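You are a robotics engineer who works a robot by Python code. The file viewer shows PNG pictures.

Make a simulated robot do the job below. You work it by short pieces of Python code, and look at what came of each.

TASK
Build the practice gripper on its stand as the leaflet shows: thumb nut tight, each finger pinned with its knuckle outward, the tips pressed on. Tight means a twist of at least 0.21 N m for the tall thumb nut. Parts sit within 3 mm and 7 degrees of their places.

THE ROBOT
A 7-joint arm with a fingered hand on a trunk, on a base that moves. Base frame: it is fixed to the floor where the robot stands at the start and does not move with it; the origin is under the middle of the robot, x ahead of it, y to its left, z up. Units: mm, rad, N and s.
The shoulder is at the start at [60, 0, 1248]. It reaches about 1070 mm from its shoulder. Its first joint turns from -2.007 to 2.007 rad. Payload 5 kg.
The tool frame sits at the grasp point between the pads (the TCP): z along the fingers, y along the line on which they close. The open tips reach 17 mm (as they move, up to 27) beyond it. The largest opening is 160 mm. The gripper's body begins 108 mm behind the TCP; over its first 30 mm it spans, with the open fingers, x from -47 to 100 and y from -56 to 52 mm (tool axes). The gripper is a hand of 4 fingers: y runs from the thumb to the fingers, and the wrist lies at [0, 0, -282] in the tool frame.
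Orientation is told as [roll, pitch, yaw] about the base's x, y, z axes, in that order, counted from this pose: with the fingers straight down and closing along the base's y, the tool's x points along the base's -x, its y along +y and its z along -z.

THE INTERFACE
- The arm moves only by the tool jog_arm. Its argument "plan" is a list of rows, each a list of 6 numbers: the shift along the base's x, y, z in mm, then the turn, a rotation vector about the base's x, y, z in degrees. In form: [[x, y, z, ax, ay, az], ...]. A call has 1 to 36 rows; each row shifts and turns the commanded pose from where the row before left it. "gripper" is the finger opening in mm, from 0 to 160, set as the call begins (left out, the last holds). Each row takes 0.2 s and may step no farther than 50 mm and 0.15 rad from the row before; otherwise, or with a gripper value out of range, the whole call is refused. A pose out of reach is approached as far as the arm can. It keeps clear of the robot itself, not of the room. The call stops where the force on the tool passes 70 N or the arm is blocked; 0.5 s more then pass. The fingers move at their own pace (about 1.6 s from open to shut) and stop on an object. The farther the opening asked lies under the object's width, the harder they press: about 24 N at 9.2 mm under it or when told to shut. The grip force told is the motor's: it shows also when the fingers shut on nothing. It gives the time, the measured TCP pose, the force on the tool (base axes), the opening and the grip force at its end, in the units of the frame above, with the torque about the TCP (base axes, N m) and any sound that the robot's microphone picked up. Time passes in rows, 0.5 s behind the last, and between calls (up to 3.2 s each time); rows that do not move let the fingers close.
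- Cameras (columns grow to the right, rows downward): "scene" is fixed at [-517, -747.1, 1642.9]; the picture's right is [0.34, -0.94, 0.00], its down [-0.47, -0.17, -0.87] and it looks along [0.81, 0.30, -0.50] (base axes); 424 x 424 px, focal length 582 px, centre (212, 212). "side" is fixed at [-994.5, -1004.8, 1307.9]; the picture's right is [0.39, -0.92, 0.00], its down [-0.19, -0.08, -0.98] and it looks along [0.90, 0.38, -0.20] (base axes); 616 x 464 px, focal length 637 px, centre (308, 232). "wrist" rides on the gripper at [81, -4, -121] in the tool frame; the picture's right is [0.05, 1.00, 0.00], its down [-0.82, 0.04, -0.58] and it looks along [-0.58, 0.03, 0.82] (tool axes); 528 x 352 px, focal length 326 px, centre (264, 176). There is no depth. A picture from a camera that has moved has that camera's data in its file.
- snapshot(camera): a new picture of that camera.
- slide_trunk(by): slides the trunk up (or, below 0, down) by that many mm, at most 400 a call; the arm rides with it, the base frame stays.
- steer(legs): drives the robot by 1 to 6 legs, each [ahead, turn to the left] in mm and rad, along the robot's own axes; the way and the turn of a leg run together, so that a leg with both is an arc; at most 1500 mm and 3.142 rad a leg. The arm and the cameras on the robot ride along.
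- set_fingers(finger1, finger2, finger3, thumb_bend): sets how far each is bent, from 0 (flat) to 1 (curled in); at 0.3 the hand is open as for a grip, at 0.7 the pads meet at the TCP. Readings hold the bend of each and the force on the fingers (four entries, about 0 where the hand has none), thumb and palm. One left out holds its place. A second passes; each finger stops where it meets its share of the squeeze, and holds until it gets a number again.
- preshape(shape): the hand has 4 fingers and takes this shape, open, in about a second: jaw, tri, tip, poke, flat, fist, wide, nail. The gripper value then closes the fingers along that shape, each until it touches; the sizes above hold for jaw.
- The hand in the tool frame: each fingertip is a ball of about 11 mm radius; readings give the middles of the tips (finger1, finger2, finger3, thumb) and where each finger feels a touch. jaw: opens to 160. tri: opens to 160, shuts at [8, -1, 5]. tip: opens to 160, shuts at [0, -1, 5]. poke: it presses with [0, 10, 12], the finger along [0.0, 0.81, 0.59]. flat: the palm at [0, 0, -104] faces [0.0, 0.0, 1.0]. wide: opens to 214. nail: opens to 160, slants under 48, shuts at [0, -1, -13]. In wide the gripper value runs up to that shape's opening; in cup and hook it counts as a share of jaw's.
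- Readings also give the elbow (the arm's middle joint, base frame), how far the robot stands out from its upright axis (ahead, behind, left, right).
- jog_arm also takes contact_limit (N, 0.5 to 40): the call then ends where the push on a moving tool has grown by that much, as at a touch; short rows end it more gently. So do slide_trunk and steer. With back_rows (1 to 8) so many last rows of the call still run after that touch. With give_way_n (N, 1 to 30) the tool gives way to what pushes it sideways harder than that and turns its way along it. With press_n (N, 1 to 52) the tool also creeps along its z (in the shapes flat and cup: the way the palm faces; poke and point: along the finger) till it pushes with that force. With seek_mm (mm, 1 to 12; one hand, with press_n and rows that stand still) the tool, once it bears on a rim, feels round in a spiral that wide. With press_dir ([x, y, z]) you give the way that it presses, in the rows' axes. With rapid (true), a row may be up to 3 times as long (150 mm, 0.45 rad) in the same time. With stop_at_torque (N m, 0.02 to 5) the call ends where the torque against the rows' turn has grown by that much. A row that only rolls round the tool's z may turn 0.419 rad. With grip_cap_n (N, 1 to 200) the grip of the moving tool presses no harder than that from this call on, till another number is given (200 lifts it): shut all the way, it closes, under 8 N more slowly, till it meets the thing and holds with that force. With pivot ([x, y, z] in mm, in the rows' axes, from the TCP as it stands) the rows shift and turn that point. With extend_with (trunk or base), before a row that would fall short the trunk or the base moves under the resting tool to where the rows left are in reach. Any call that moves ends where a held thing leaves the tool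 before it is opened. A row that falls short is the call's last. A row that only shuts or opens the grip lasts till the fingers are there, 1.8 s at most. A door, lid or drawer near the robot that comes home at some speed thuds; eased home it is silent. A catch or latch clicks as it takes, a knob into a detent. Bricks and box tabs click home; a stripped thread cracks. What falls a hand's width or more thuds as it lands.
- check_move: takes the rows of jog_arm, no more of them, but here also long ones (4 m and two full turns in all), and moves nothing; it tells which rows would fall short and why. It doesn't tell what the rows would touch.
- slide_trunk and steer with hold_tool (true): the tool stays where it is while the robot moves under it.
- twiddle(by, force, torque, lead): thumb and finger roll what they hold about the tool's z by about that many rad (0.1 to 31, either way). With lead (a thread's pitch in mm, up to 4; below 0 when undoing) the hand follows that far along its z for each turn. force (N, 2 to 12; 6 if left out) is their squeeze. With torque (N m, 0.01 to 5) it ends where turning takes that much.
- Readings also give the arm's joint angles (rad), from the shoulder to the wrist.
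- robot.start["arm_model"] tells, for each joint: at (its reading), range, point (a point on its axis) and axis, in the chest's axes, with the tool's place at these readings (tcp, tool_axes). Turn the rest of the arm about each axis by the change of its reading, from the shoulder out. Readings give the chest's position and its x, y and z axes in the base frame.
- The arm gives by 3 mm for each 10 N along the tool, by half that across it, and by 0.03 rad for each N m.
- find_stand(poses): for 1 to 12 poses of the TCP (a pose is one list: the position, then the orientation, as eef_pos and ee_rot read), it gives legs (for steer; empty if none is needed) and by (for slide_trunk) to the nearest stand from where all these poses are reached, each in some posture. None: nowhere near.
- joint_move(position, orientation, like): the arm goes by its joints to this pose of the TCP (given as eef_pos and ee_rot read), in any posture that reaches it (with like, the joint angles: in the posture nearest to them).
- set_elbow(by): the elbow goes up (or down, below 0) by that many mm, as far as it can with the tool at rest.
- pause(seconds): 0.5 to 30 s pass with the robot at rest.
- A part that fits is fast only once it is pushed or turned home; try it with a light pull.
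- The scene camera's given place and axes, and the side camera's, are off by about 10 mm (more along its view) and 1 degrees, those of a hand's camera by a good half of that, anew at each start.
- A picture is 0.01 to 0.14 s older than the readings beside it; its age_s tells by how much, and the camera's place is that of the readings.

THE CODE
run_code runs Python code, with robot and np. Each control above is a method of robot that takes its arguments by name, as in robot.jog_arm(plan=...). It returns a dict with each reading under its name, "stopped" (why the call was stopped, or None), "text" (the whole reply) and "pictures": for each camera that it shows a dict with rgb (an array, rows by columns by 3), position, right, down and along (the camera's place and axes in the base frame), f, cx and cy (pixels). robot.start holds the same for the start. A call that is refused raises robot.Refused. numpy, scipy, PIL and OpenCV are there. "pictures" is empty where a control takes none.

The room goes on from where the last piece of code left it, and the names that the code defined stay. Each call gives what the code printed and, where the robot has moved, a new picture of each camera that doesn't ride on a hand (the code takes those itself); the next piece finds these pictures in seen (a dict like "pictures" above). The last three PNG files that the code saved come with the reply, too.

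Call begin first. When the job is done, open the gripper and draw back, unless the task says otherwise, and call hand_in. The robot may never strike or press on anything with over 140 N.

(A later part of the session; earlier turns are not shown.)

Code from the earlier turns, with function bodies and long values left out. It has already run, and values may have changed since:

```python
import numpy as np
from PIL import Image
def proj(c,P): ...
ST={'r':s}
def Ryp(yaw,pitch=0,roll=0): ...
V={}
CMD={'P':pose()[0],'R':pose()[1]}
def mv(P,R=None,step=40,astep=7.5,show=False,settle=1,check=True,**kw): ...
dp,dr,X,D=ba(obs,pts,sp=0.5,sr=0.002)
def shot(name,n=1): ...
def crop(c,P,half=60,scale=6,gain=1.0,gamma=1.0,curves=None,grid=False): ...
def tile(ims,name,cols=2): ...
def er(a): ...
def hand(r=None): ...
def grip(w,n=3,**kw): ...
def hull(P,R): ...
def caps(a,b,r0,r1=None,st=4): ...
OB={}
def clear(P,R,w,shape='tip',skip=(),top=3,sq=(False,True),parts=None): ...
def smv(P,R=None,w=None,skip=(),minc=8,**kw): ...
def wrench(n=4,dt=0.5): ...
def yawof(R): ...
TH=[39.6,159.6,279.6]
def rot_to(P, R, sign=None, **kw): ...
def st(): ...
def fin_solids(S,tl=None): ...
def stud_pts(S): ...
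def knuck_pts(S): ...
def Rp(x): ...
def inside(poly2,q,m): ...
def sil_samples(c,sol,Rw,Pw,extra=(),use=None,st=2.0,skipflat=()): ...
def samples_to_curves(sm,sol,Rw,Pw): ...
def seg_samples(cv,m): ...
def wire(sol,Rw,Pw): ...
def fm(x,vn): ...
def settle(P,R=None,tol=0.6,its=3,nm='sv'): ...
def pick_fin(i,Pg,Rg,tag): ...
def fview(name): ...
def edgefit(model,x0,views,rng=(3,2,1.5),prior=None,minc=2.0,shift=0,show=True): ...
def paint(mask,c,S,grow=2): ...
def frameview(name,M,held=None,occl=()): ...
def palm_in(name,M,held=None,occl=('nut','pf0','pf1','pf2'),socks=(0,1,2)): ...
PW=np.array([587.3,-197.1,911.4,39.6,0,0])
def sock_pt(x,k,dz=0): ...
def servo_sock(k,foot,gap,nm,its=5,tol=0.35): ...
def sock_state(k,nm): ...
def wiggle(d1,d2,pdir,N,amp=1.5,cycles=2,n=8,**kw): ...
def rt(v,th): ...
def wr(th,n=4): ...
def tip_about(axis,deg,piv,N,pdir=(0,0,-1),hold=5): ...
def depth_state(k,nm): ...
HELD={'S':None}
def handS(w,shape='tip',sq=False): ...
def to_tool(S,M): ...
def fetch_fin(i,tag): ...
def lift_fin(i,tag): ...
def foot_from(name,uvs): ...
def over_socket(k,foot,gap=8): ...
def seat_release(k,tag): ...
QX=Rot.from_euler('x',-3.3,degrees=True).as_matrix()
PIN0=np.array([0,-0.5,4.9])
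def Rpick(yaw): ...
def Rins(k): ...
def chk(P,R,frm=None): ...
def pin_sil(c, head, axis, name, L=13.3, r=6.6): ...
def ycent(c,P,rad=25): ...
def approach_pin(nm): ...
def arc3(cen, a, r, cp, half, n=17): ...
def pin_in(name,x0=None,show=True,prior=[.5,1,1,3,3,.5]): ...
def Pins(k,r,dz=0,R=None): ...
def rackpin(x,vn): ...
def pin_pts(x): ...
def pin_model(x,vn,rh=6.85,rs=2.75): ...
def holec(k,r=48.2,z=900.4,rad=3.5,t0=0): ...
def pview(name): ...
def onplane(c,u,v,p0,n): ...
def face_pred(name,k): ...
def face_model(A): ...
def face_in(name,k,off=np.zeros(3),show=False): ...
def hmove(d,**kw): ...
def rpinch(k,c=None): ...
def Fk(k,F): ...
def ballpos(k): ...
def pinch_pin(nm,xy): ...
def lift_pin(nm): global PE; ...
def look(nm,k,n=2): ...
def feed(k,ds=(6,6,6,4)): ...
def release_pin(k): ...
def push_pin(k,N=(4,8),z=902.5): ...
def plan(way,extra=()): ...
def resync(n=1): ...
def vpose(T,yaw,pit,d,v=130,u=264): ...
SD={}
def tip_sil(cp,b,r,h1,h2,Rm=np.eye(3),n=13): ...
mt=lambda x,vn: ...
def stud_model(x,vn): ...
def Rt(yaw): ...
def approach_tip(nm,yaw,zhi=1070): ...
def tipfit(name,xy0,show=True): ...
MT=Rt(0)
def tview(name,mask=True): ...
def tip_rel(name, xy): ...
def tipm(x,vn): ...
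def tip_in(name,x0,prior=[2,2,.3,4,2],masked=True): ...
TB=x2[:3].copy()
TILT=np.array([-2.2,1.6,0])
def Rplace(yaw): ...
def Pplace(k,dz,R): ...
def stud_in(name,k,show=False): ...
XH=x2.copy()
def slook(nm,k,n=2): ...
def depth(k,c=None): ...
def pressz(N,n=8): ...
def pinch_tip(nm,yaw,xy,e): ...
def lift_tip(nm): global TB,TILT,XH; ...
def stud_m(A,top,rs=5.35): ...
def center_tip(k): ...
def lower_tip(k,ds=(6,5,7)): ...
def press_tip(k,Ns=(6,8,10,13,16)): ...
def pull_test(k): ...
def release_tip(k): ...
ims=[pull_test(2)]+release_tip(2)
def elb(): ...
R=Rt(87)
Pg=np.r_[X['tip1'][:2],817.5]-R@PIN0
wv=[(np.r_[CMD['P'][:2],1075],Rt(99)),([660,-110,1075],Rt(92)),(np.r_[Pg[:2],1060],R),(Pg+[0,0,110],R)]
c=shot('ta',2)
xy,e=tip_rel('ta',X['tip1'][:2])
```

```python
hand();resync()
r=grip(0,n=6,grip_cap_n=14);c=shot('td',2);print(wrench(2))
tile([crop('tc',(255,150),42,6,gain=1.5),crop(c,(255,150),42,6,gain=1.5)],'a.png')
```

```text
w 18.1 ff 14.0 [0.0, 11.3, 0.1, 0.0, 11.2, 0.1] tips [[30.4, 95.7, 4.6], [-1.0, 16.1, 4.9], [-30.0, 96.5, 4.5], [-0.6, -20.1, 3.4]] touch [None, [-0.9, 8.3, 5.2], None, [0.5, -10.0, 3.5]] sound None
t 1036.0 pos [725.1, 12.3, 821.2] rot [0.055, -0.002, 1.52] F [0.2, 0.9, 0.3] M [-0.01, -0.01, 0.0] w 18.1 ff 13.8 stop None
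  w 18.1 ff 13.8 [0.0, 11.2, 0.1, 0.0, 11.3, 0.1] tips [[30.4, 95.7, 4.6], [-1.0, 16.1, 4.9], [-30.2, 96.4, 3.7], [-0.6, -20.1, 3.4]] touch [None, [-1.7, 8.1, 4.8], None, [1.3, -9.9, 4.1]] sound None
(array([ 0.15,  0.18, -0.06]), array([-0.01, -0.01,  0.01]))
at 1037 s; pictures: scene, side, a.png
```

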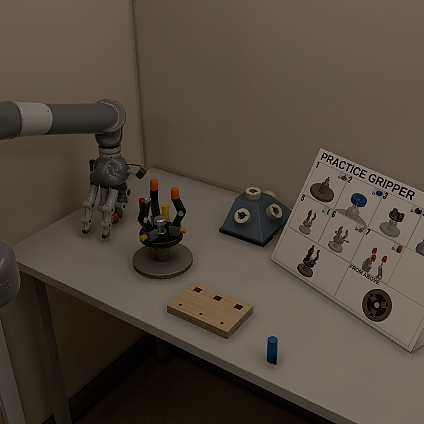

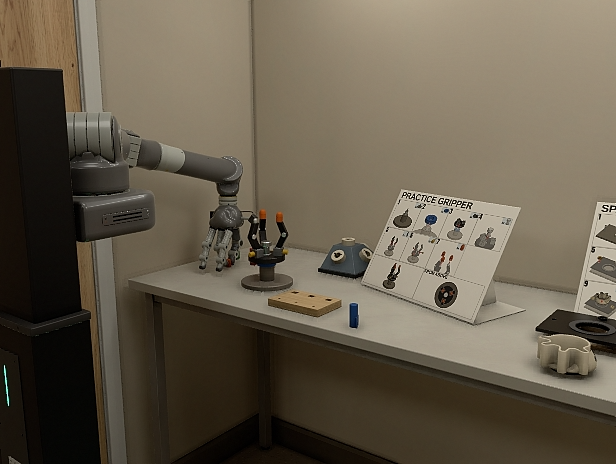

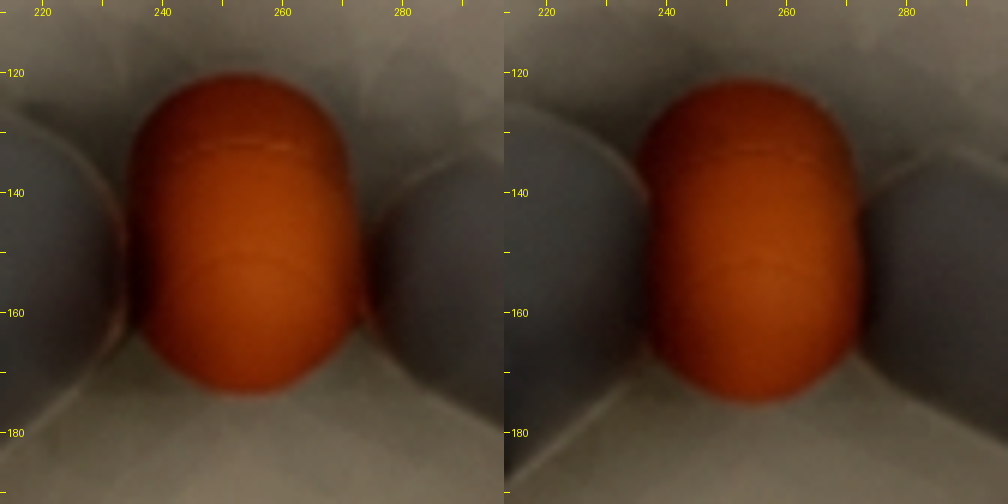

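```python
def lift_tip(nm,h=15.6):
    global TB,XH,TILT
    x0,tv=tip_in('tc',np.r_[MT@PIN0+[0,0,-h],0,0],masked=True,prior=[3,3,.3,3,3])
    r=mv(CMD['P']+[0,0,30],step=5,contact_limit=5);hand();del OB[nm]
    shot('te',3);x2,tv=tip_in('te',x0+[0,.3,0,0,0])
    HELD['S']=to_tool(caps(x2[:3]+[0,0,8],x2[:3]+[0,0,17],9.2),MT)
    TB=x2[:3].copy();XH=x2.copy();TILT=np.r_[x2[3:5]-x0[3:5],0];print('TB',TB,'TILT',TILT)
    tile([crop(tv,(255,150),36,9,gain=1.5,curves=[cv for cv,m in tipm(x2,tv)]),crop(tv,(255,150),36,9,gain=1.5)],'a.png')
lift_tip('tip1',14.8)
for yaw in (159.6,130,100):
    R=Rplace(yaw);print(yaw,clear(Pplace(1,-13,R),R,32,top=3,skip=('pf1',)))
```

```text
fit [ -0.86  -0.6  -19.67   0.06   1.63] rms px 0.13 n 26 shifts 
  w 18.1 ff 14.0 [0.0, 11.3, 0.0, 0.1, 11.4, 0.1] tips [[30.4, 95.7, 4.6], [-1.0, 16.1, 4.9], [-30.2, 96.4, 3.7], [-0.6, -20.1, 3.4]] touch [None, [-1.1, 7.4, 4.8], None, [0.7, -10.1, 4.4]] sound None
fit [ -0.29  -0.33 -19.64   0.25   1.88] rms px 0.08 n 25 shifts 
TB [ -0.29  -0.33 -19.64] TILT [0.19 0.26 0.  ]
159.6 [(35.8, 'th', 'pt0'), (39.0, 'f2', 'pt2'), (40.2, 'th', 'pf0')]
130 [(18.3, 'th', 'pt0'), (26.2, 'th', 'pf0'), (49.1, 'held', 'pt0')]
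100 [(7.9, 'th', 'pt0'), (18.4, 'th', 'pf0'), (37.0, 'th', 'pt2')]
at 1039 s; pictures: scene, side, a.png
```

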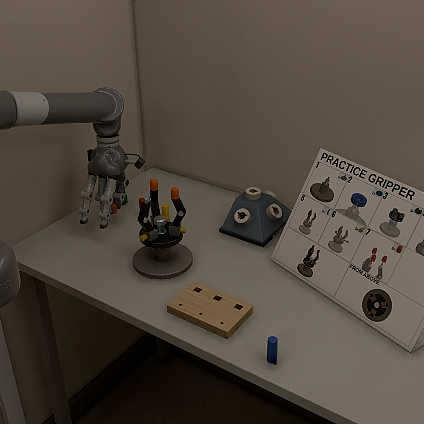

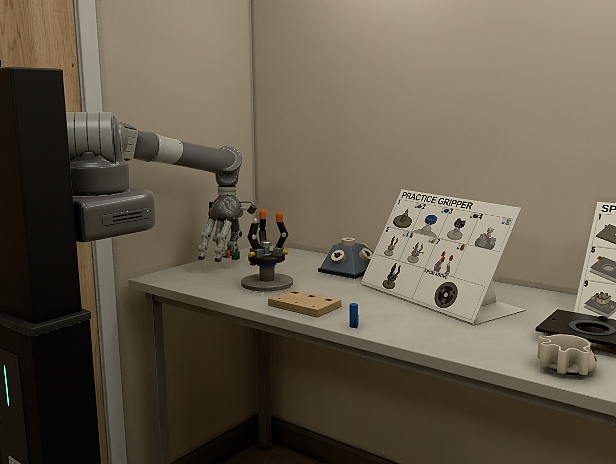

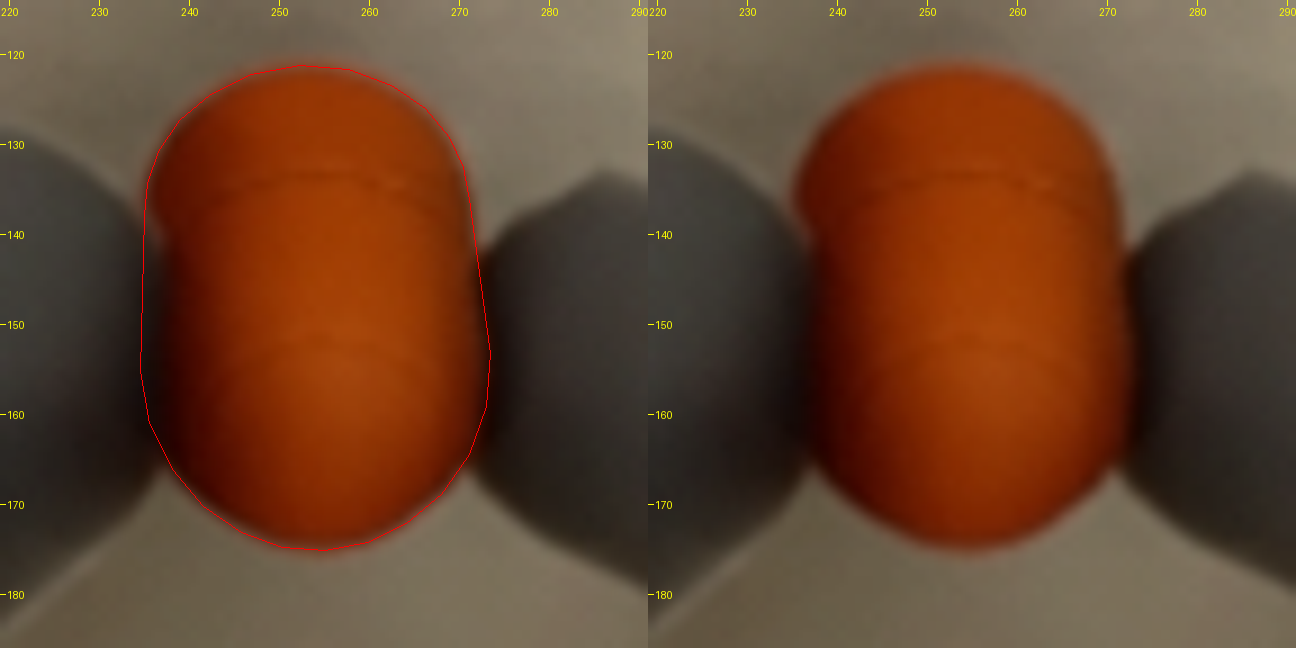

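```python
R=Rplace(159.6)
wv=[(np.r_[CMD['P'][:2],960],Rt(87)),(np.r_[CMD['P'][:2],1080],Rt(87)),([640,-110,1085],Rt(120)),(Pplace(1,60,R),R)]
print(plan(wv,[(Pplace(1,-14,R),R)]))
for P_,R_ in wv: smv(P_,R_,step=25,astep=6);st();print('elbow t',elb())
smv(Pplace(1,25,R),R,step=8,contact_limit=3);st();hand()
e=center_tip(1)
```

```text
every row is in reach
fingertips at the last pose, as now bent (base frame): [[545.0, -285.0, 1007.0], [544.0, -201.0, 1003.0], [488.0, -265.0, 1009.0], [557.0, -167.0, 1003.0]]
cerr [-0.32  3.56 -1.3   0.11 -0.15  0.03] q [-0.937, 1.424, -1.349, 1.145, 0.768, 1.791, 2.206] elbow [373.0, 141.4, 1287.9]
elbow t 228
cerr [-0.72 -0.64 -1.    0.11 -0.15  0.09] q [-0.913, 1.251, -1.374, 1.077, 0.539, 1.963, 2.164] elbow [360.5, 122.6, 1351.3]
elbow t 207
cerr [ 1.2   1.   -0.4   0.04  0.05  0.09] q [-0.948, 1.052, -1.288, 1.511, 0.469, 1.653, 1.447] elbow [332.8, 115.3, 1429.6]
elbow t 193
cerr [ 0.07 -0.7  -0.58  0.04  0.08  0.03] q [-0.93, 0.785, -1.197, 1.843, 0.405, 1.293, 0.759] elbow [292.9, 79.5, 1512.3]
elbow t 148
cerr [ 0.17  1.3   1.32  0.04  0.08 -0.09] q [-0.911, 0.838, -1.161, 1.862, 0.485, 1.241, 0.744] elbow [300.9, 79.9, 1494.8]
  w 18.0 ff 13.8 [0.0, 11.4, 0.1, 0.1, 11.2, 0.0] tips [[30.4, 95.7, 4.6], [-1.0, 16.1, 4.9], [-30.2, 96.4, 3.7], [-0.6, -20.1, 3.4]] touch [None, [-1.7, 7.8, 5.5], None, [1.0, -10.5, 3.3]] sound None
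u0 stud-tip [ -1.73   0.82 -25.66] pred [ -0.46  -0.31 -25.66] (0.24, 27) F [-0.2, -0.2, 0.4]
u1 stud-tip [ 1.25  0.71 -9.22] pred [ 2.52  0.59 -9.22] (0.18, 26) F [0.0, 0.0, -0.7]
u1 stud-tip [-1.18 -2.79 -3.63] pred [ 0.07 -1.69 -3.64] (0.31, 12) F [-0.6, -0.5, -0.4]
[ 0.14  3.02 -3.63]
at 1050 s; pictures: scene, side, a.png
```

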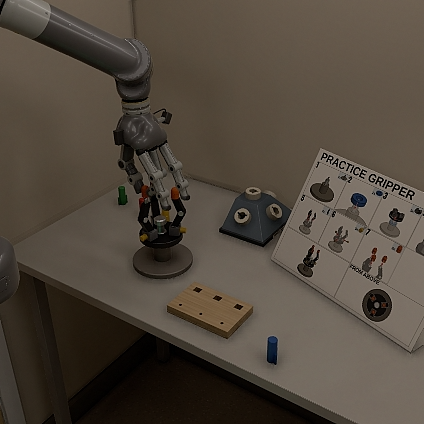

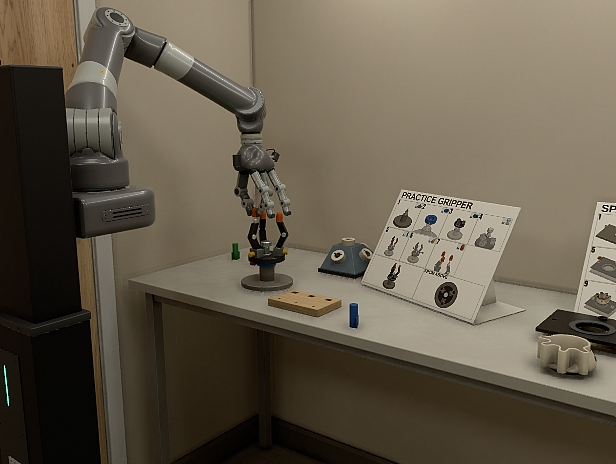

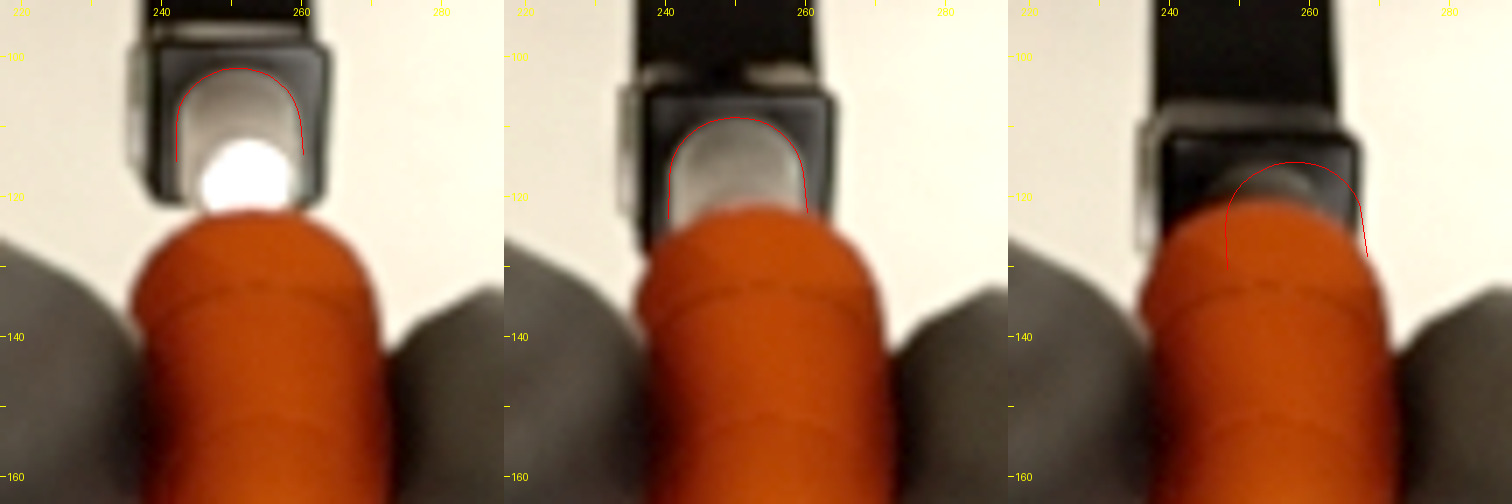

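```python
tv='Tu1';c=V[tv];A=c['Rg'].T
p=TB+A@np.array([0,0,-3.63-11.6])
b=arc3(p,-A[:,2],5.35,c['position'],'near',17);uv=proj(c,b);print('aligned: centre',proj(c,p),'top v',uv[:,1].min(),'u range',uv[:,0].min(),uv[:,0].max())
g=V['u1']['rgb'].astype(float).mean(2)
np.set_printoptions(linewidth=200)
print(g[112:116,232:272].mean(0).round());print(g[104:122,250:256].mean(1).round())
tile([crop('u1',(253,120),24,14,gain=3,gamma=.7),crop(tv,(253,120),24,14,gain=3,gamma=.7,curves=[b])],'a.png')
```

```text
aligned: centre [252.34 123.83] top v 114.80733497374231 u range 242.5082826484491 262.0853181286696
[112. 115. 107.  64.  38.  40.  20.   1.   3.  10.  10.   8.   6.   5.   5.   4.   4.   6.   7.   8.   9.  10.  11.  11.  10.   8.   8.   9.  10.  11.  14.  17.  21.  24.  20.  63. 113. 125. 124.
 123.]
[ 2.  2.  6. 14. 18. 17.  9.  2.  5.  8.  9. 16. 24. 24. 20. 20. 27. 37.]
at 1050 s; pictures: a.png
```

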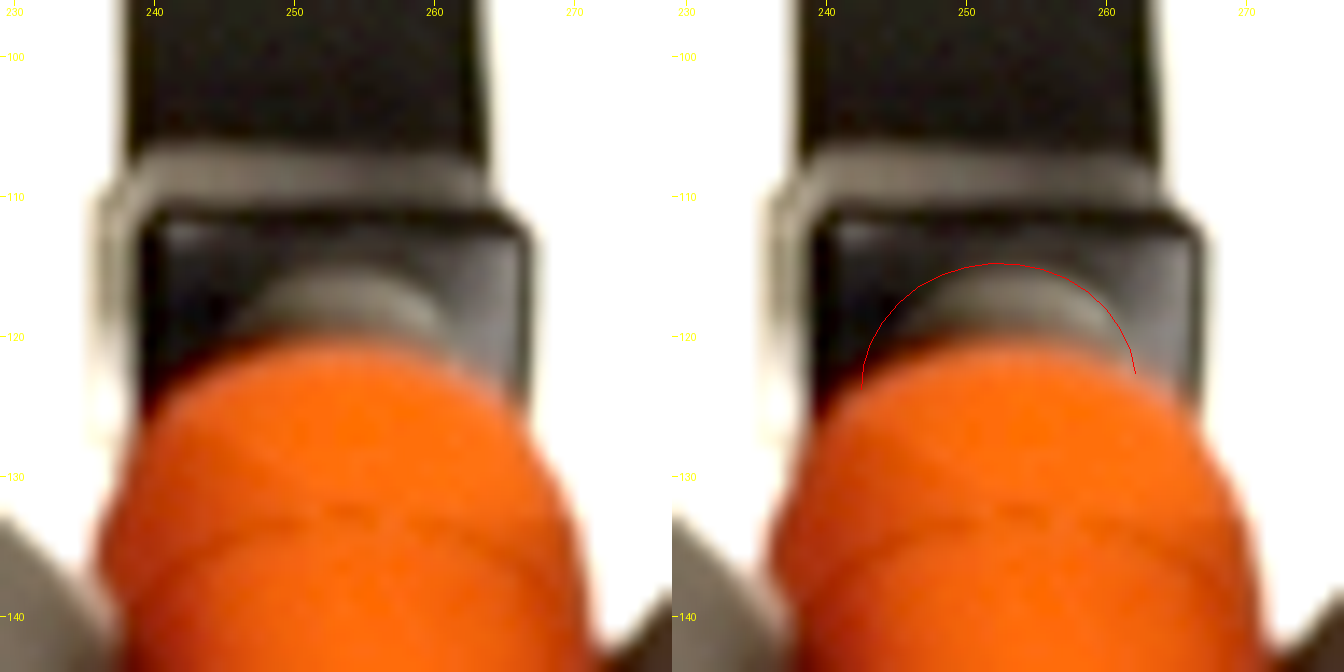

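```python
lower_tip(1,(5,5,7))
```

```text
t 1050.9 pos [549.9, -184.9, 1018.6] rot [0.055, -0.009, 2.785] F [0.5, 0.1, 0.0] M [0.0, 0.02, -0.02] w 18.0 ff 13.7 stop None
depth 1.9 [-0.27 -0.13  0.05] None
t 1053.6 pos [549.5, -183.0, 1015.5] rot [0.053, -0.007, 2.785] F [0.7, 0.4, -0.2] M [-0.02, -0.03, 0.0] w 18.0 ff 14.0 stop stopped in row 5: the force on the tool changed by as much as was asked; the commanded pose now lies on the row's line, as far along as the tool got
depth 5.3 [-0.03  0.28 -0.51] None
  w 18.0 ff 13.7 [0.0, 11.1, 0.0, 0.1, 11.2, 0.0] tips [[30.4, 95.7, 4.6], [-1.0, 16.1, 4.9], [-30.2, 96.4, 3.7], [-0.6, -20.1, 3.4]] touch [None, [-1.3, 8.5, 5.2], None, [0.8, -9.3, 4.0]] sound None
at 1055 s; pictures: scene, side, a.png
```

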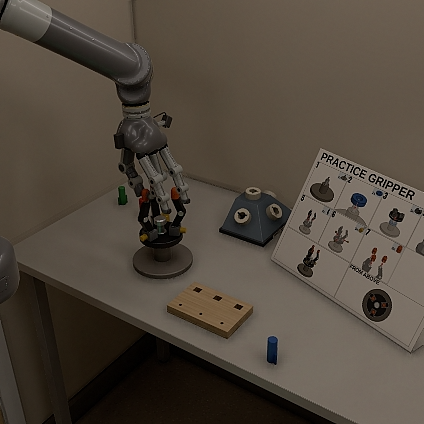

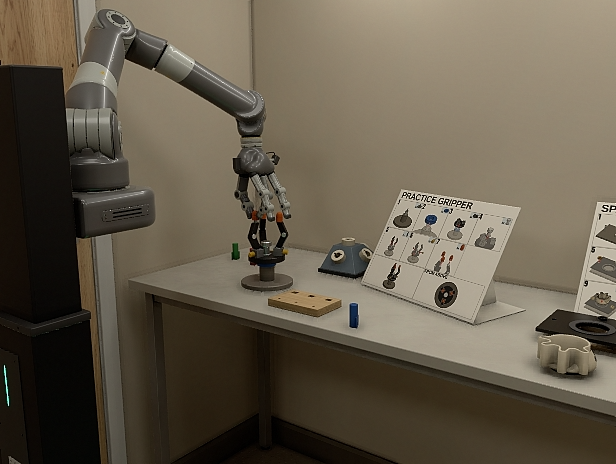

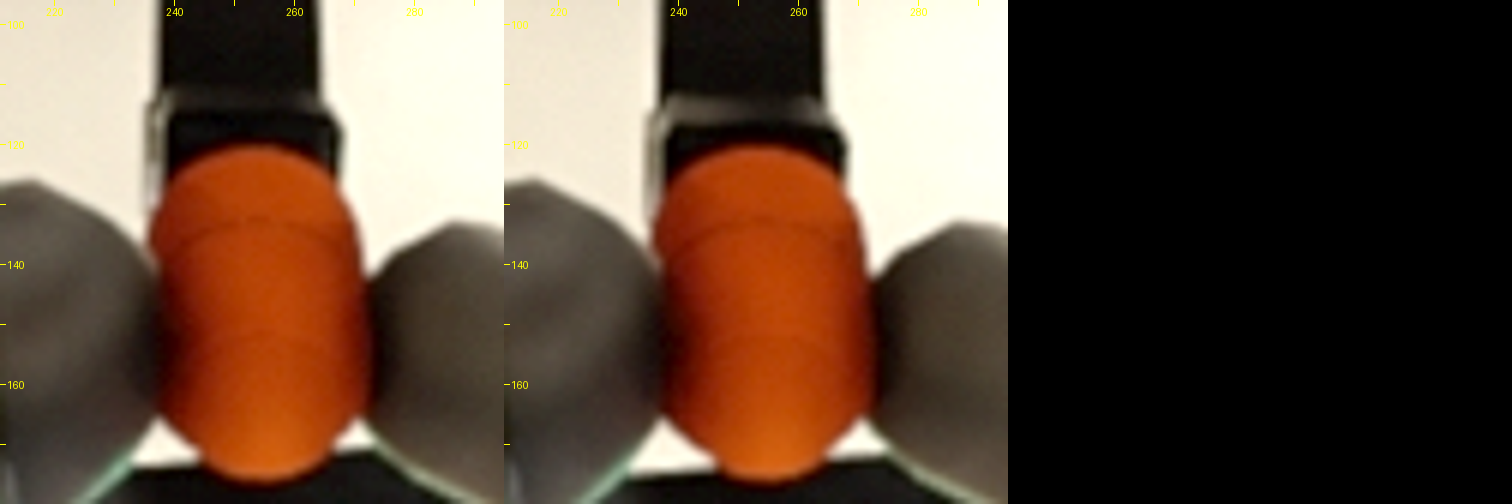

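```python
press_tip(1,(6,8,10,13,15))
```

```text
6 depth 8.8 [0.17 0.11 3.93] None None [None, [-1.2, 9.5, 4.9], None, [1.7, -10.3, 4.7]] 18.0
8 depth 10.1 [-0.16 -0.18  7.14] None None [None, [-1.6, 9.4, 4.7], None, [0.6, -9.3, 3.9]] 18.1
10 depth 11.1 [-0.34 -0.04  8.83] None None [None, [-1.7, 8.4, 5.2], None, [0.6, -9.5, 3.7]] 18.1
13 depth 14.0 [-0.39 -0.42 10.22] None None [None, [-1.3, 9.1, 5.4], None, [1.3, -9.6, 3.3]] 18.4
15 depth 14.4 [-0.53 -0.62 14.27] None None [None, [-1.1, 9.4, 5.0], None, [1.5, -10.7, 4.4]] 18.7
at 1064 s; pictures: scene, side, a.png
```

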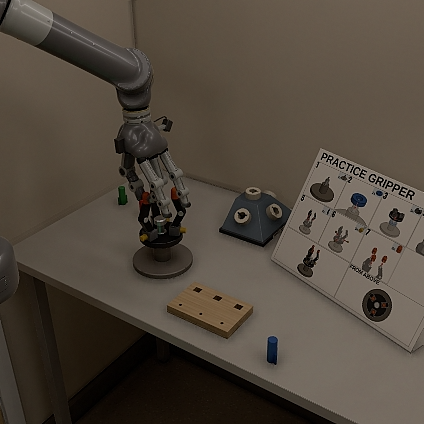

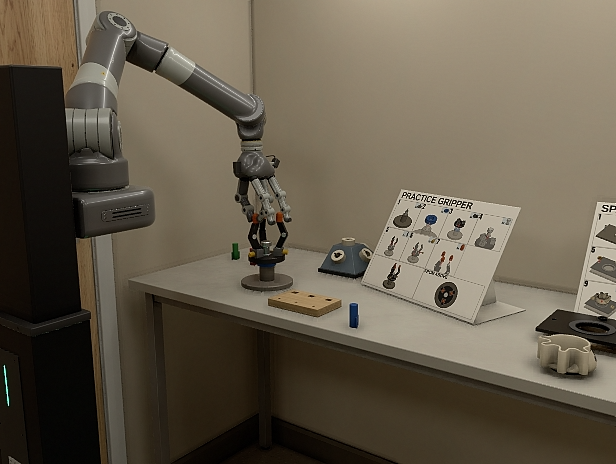

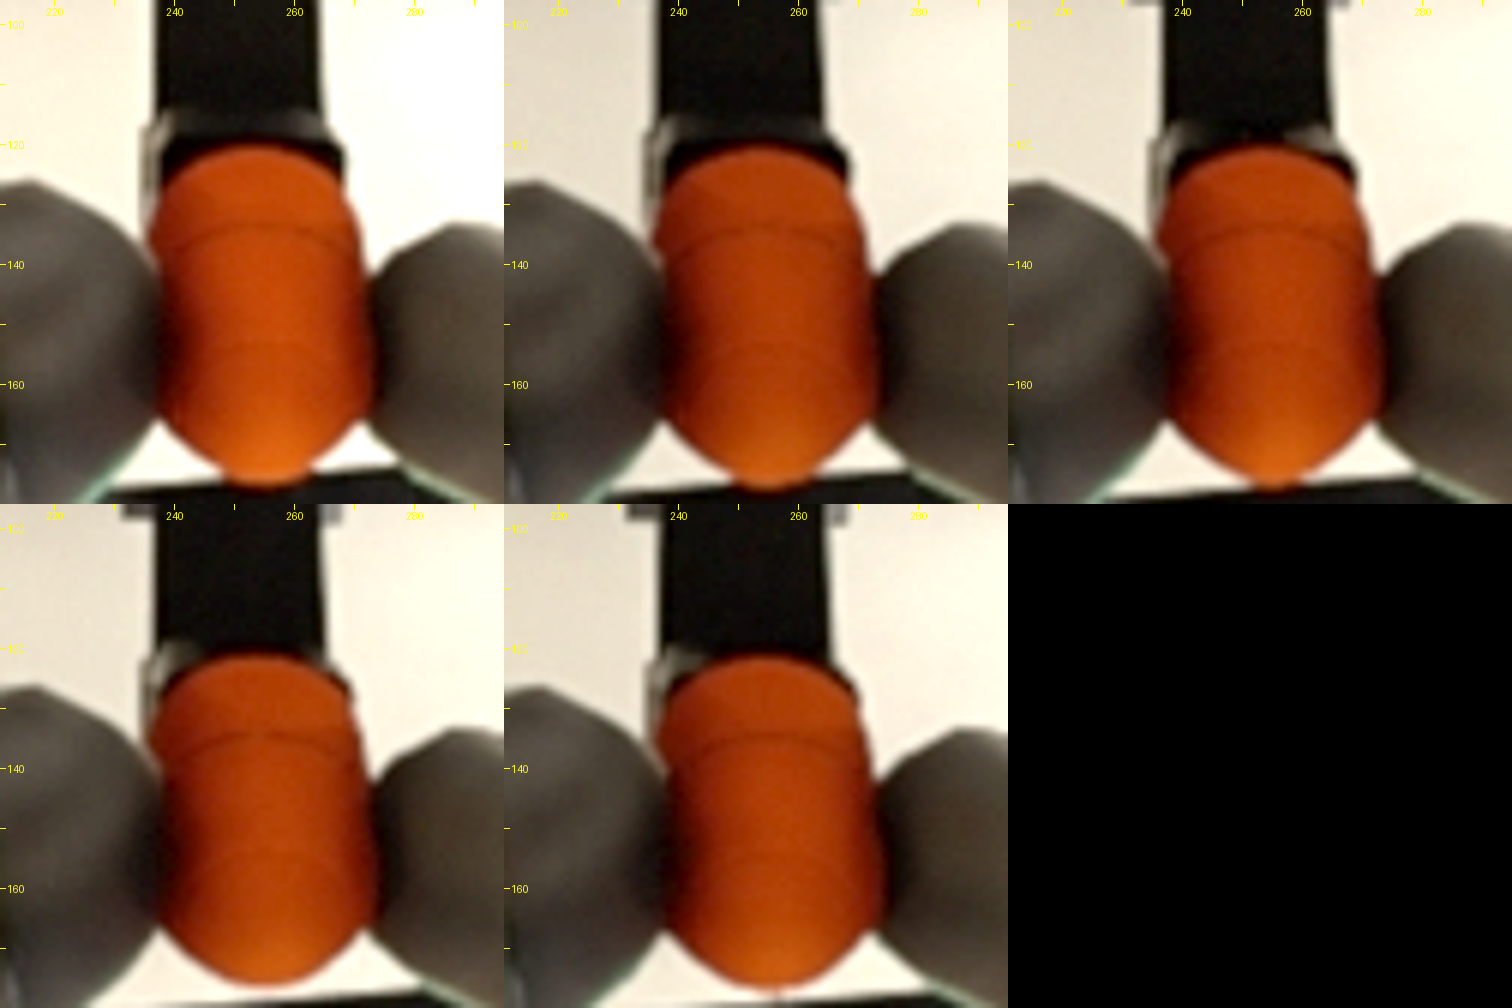

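```python
ims=[pull_test(1)]+release_tip(1);tile(ims,'a.png',3)
```

```text
rest 13.3 [-0.04 -0.33  0.46]
  up 12.8 [-0.22  0.22 -0.72]
  up 12.8 [ 0.2   0.19 -0.43]
  up 11.8 [-0.1  -0.16 -1.68]
  up 11.5 [-0.4   0.48 -1.98]
  up 11.6 [-0.07 -0.44 -2.59]
depth 15.4 [-0.37 -0.79 13.06]
t 1077.7 pos [549.6, -185.0, 1008.8] rot [0.054, -0.004, 2.786] F [0.6, 0.4, 0.8] M [-0.02, -0.02, -0.01] w 20.4 ff 0.1 stop None
  w 20.4 ff 0.1 [0.0, 0.5, 0.0, 0.0, 0.7, 0.0] tips [[30.4, 95.7, 4.6], [-0.2, 18.3, 4.5], [-30.2, 96.4, 3.7], [0.4, -20.9, 4.5]] touch [None, [-1.6, 9.5, 5.3], None, [0.6, -8.9, 5.0]] sound None
t 1078.9 pos [549.6, -185.1, 1008.4] rot [0.053, -0.006, 2.786] F [-0.5, -0.1, 0.5] M [-0.04, 0.02, 0.02] w 33.4 ff 0.1 stop None
  w 33.4 ff 0.1 [0.0, 0.0, 0.0, 0.0, 0.0, 0.0] tips [[29.6, 124.6, -15.0], [-0.4, 25.5, 5.9], [-29.9, 124.1, -14.8], [-0.9, -29.2, 3.9]] touch None sound None
at 1081 s; pictures: scene, side, a.png
```

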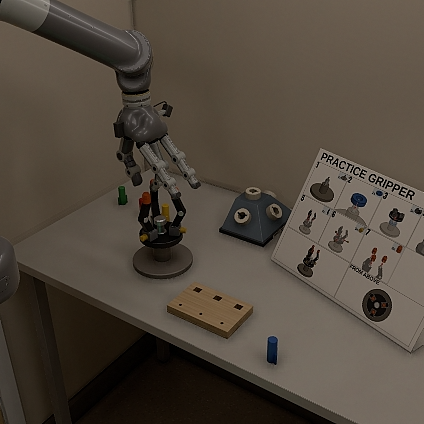

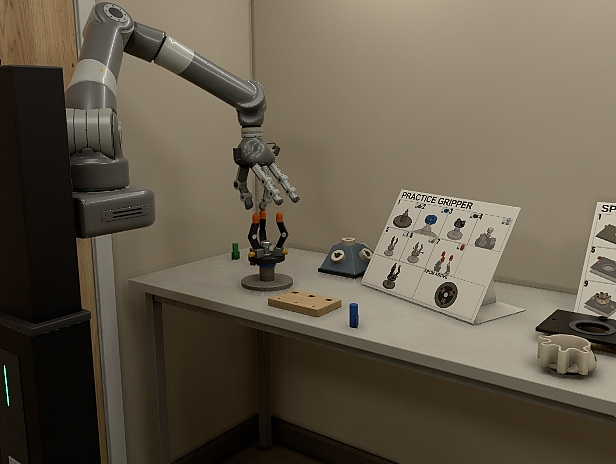

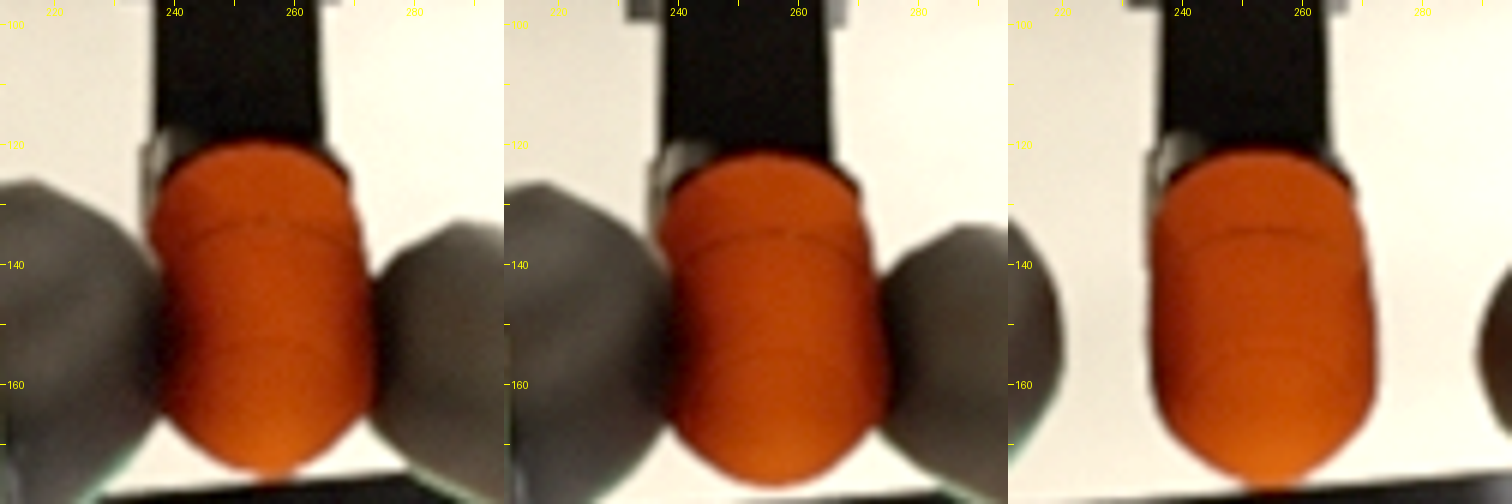

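```python
smv(CMD['P']+[0,0,30],step=15,gripper=70)
ims=[];ims2=[]
for k,yaw in((2,189.6),(0,129.6),(1,69.6)):
    Tp=np.r_[PW[:2],901]+er(TH[k])*50
    P,R=vpose(Tp,yaw,-3,290,v=95,u=262);P[2]=max(P[2],1060)
    try: rot_to(P,R,step=25,astep=6,minc=15)
    except RuntimeError as ex: print(k,ex);continue
    st();print(elb());c=shot('z%d'%k,5);ims.append(crop(c,Tp,30,8,gain=2.6,gamma=.7));ims2.append(c['rgb'])
tile(ims,'a.png',3);tile(ims2,'b.png',3)
```

```text
cerr [-1.56  1.25 -0.3   0.05  0.05  0.06] q [-0.567, 0.864, -0.908, 1.499, 0.284, 1.386, 0.288] elbow [348.9, -4.5, 1479.5]
80
cerr [-2.04 -1.41 -2.4  -0.1  -0.01  0.01] q [-0.723, 1.03, -1.159, 1.461, 0.49, 1.592, 1.19] elbow [366.7, 48.8, 1431.5]
136
cerr [-0.73 -0.22  0.3  -0.19 -0.11 -0.22] q [-0.932, 1.093, -1.468, 1.916, 0.696, 1.627, 1.843] elbow [340.8, 114.3, 1418.7]
194
at 1089 s; pictures: scene, side, a.png, b.png
```

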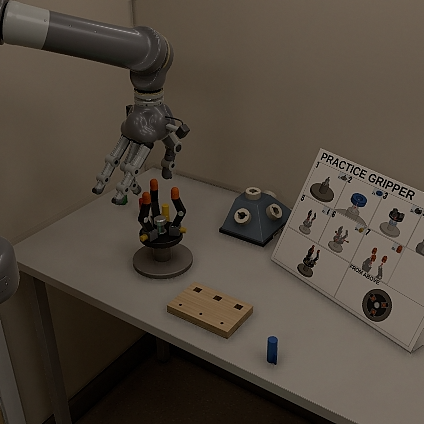

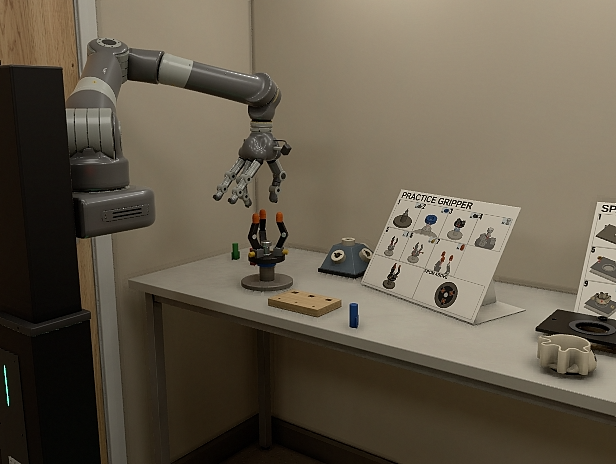

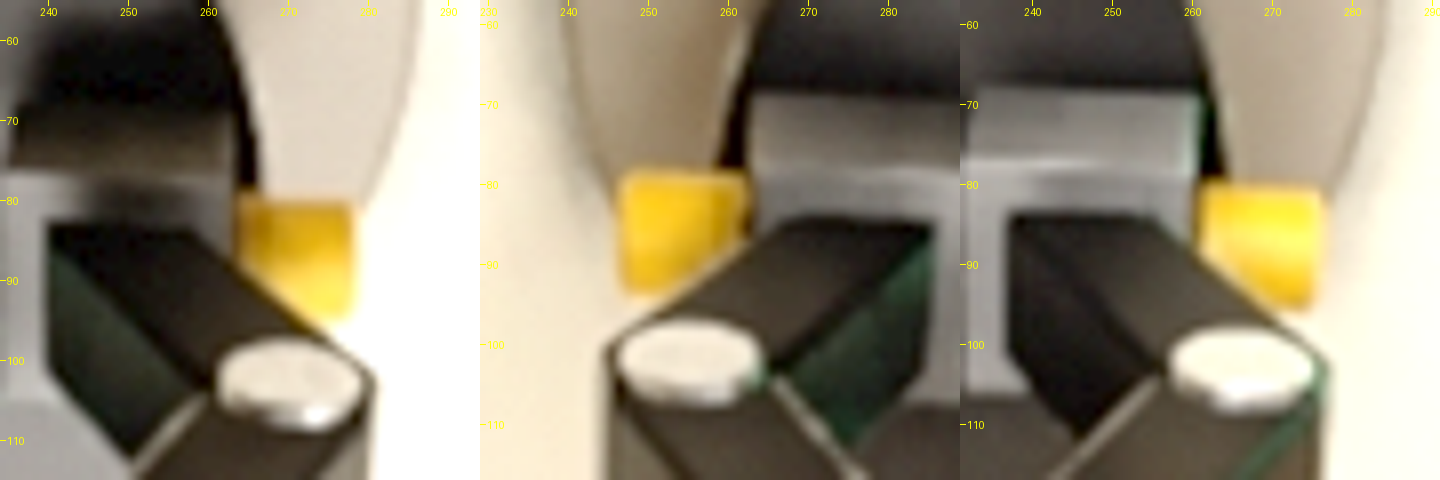

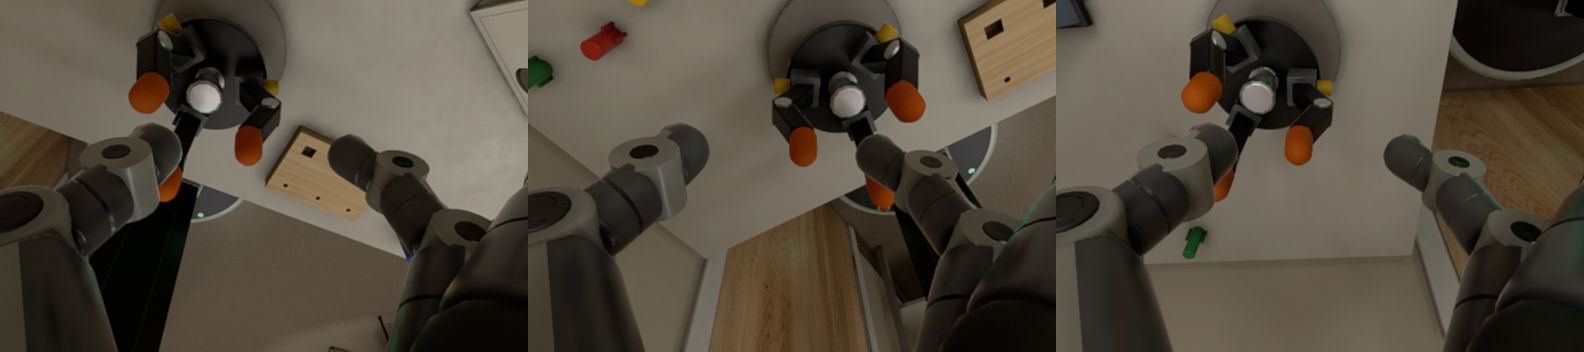

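```python
Pv,Rv=Pins(2,130,72),Ryp(99.6,-28)@QX
wv=[([600,-325,1075],Ryp(99.6,-10)),(Pv,Rv)]
print(plan(wv))
for P_,R_ in wv: smv(P_,R_,step=25,astep=6,gripper=60,minc=15);st()
c=shot('v1',5)
Image.fromarray((255*(c['rgb']/255.)**.75).astype(np.uint8)).crop((150,10,350,320)).rotate(180).resize((700,1085),Image.BICUBIC).save('b.png')
tile([crop(c,SD[k]-[0,0,5],30,8,gain=1.6,gamma=.8)[::-1,::-1] for k in (1,2,0)],'a.png',3)
```

```text
every row is in reach
fingertips at the last pose, as now bent (base frame): [[492.0, -386.0, 982.0], [563.0, -335.0, 973.0], [483.0, -333.0, 1010.0], [655.0, -318.0, 970.0]]
cerr [-5.2  -0.8   0.7  -0.23  0.13 -0.16] q [-0.408, 1.026, -1.154, 1.41, 0.452, 1.773, 1.363] elbow [384.4, -57.6, 1436.2]
cerr [-2.74 -0.2  -0.53 -0.2  -0.06 -0.04] q [-0.098, 1.25, -0.904, 1.061, 0.367, 2.063, 1.26] elbow [410.0, -161.4, 1342.3]
at 1092 s; pictures: scene, side, b.png, a.png
```

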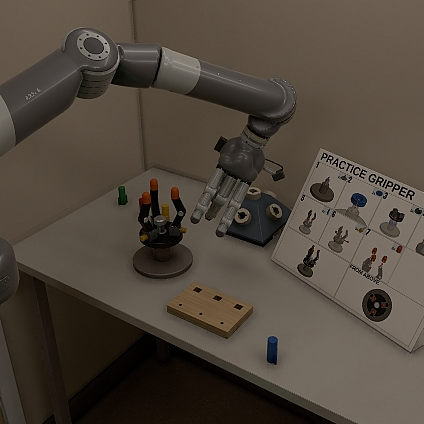

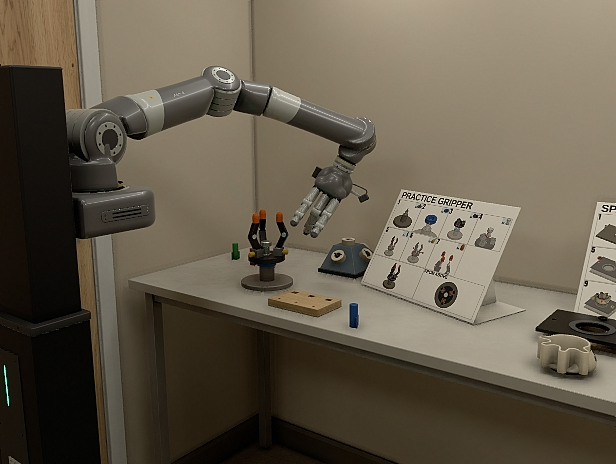

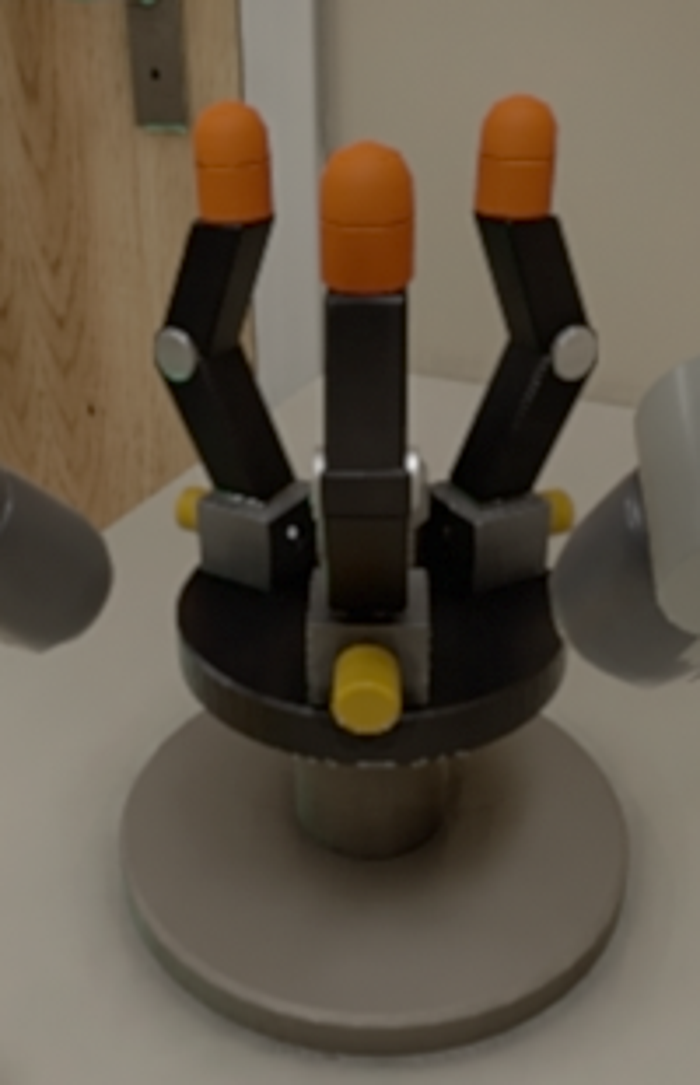

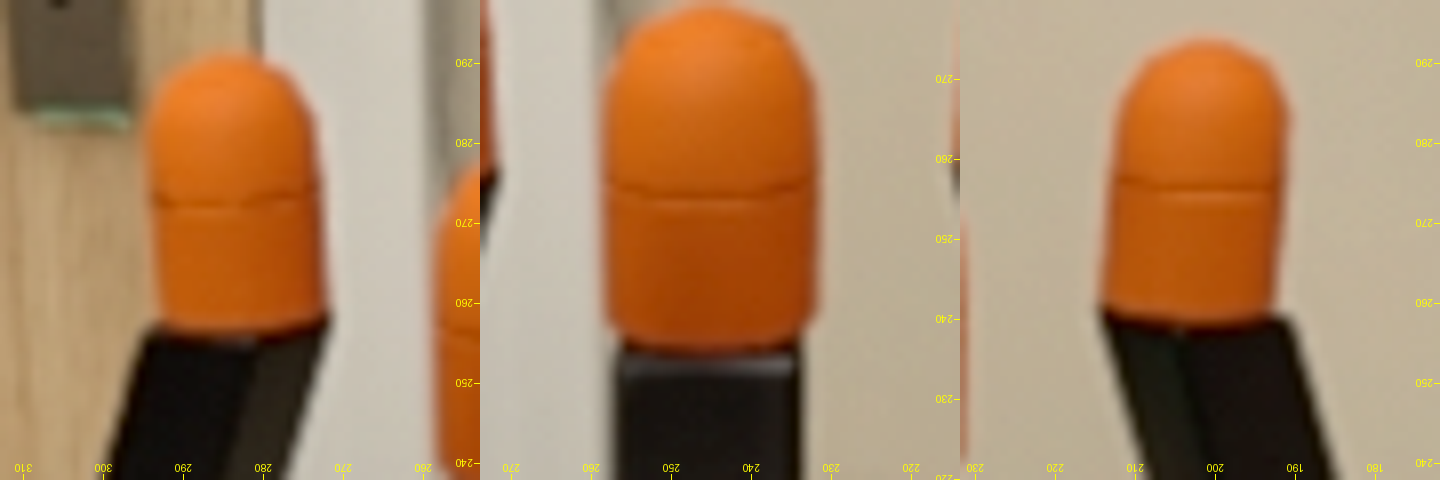

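```python
def m3(x,vn):
    out=[]
    for k in range(3):
        if (vn,k) in (('z2',1),('z0',1),('z1',0)): continue
        out+=tip_sil(V[vn]['position'],np.array(x[3*k:3*k+3]),9.1,18,9)
    return out
xf=edgefit(m3,np.concatenate([SD[k]-[0,0,12] for k in range(3)]),['z0','z1','z2','v1'],rng=(4,2,1),shift=1.5)
cen=xf.reshape(3,3).mean(0);print('centre',cen,PW[:2])
for k in range(3): q=xf[3*k:3*k+3]-np.r_[PW[:2],0];print(k,Fk(k,q))
wv=[([590,-345,1090],Ryp(99.6,-10)),([450,-360,1130],Ryp(90,0))]
print(plan(wv))
for P_,R_ in wv: smv(P_,R_,step=25,astep=6,minc=15);st()
grip(110,n=6);st()
s0=robot.start['pictures'];a=robot.snapshot(camera='scene')['pictures']['scene']['rgb'];b=robot.snapshot(camera='side')['pictures']['side']['rgb']
g=lambda im,box,s:np.array(Image.fromarray((255*(im/255.)**.7).astype(np.uint8)).crop(box).resize((int((box[2]-box[0])*s),int((box[3]-box[1])*s)),Image.BICUBIC))
tile([g(s0['scene']['rgb'],(94,140,424,390),2.3),g(a,(94,140,424,390),2.3)],'a.png')
tile([g(s0['side']['rgb'],(200,170,616,400),3),g(b,(200,170,616,400),3)],'b.png',1)
```

```text
fit [ 616.19 -171.37  987.33  549.79 -184.23  987.48  592.7  -236.52  987.39] rms px 0.37 n 278 shifts [ 0.31 -2.44 -2.    1.53  0.08  0.6  -1.14  0.29]
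centre [ 586.23 -197.37  987.4 ] [ 587.3 -197.1]
0 [ 38.66   1.41 987.33]
1 [ 39.65   1.02 987.48]
2 [ 39.77  -1.24 987.39]
every row is in reach
fingertips at the last pose, as now bent (base frame): [[324.0, -391.0, 1145.0], [409.0, -361.0, 1124.0], [325.0, -331.0, 1145.0], [491.0, -361.0, 1126.0]]
cerr [-2.9  -0.8  -2.3  -0.1   0.04 -0.3 ] q [-0.372, 1.012, -1.157, 1.393, 0.422, 1.801, 1.328] elbow [384.4, -67.1, 1438.4]
cerr [-2.3  -2.8  -1.7  -0.17 -0.17 -0.33] q [-0.654, 0.859, -1.47, 1.885, 0.452, 1.534, 1.342] elbow [331.1, 9.0, 1494.0]
t 1097.3 pos [447.5, -362.4, 1128.4] rot [-0.002, 0.003, 1.565] F [1.3, 0.2, -0.1] M [-0.01, -0.02, 0.05] w 107.9 ff 0.0 stop None
  w 107.9 ff 0.0 [0.1, 0.0, 0.1, 0.0, 0.1, 0.0] tips [[29.6, 124.6, -15.0], [0.6, 66.0, 5.7], [-30.4, 124.3, -15.0], [-0.5, -66.7, 3.6]] touch None sound None
cerr [-2.5  -2.4  -1.6  -0.17 -0.11 -0.33] q [-0.653, 0.859, -1.468, 1.883, 0.45, 1.536, 1.342] elbow [332.8, 6.9, 1492.4]
at 1097 s; pictures: scene, side, a.png, b.png
```

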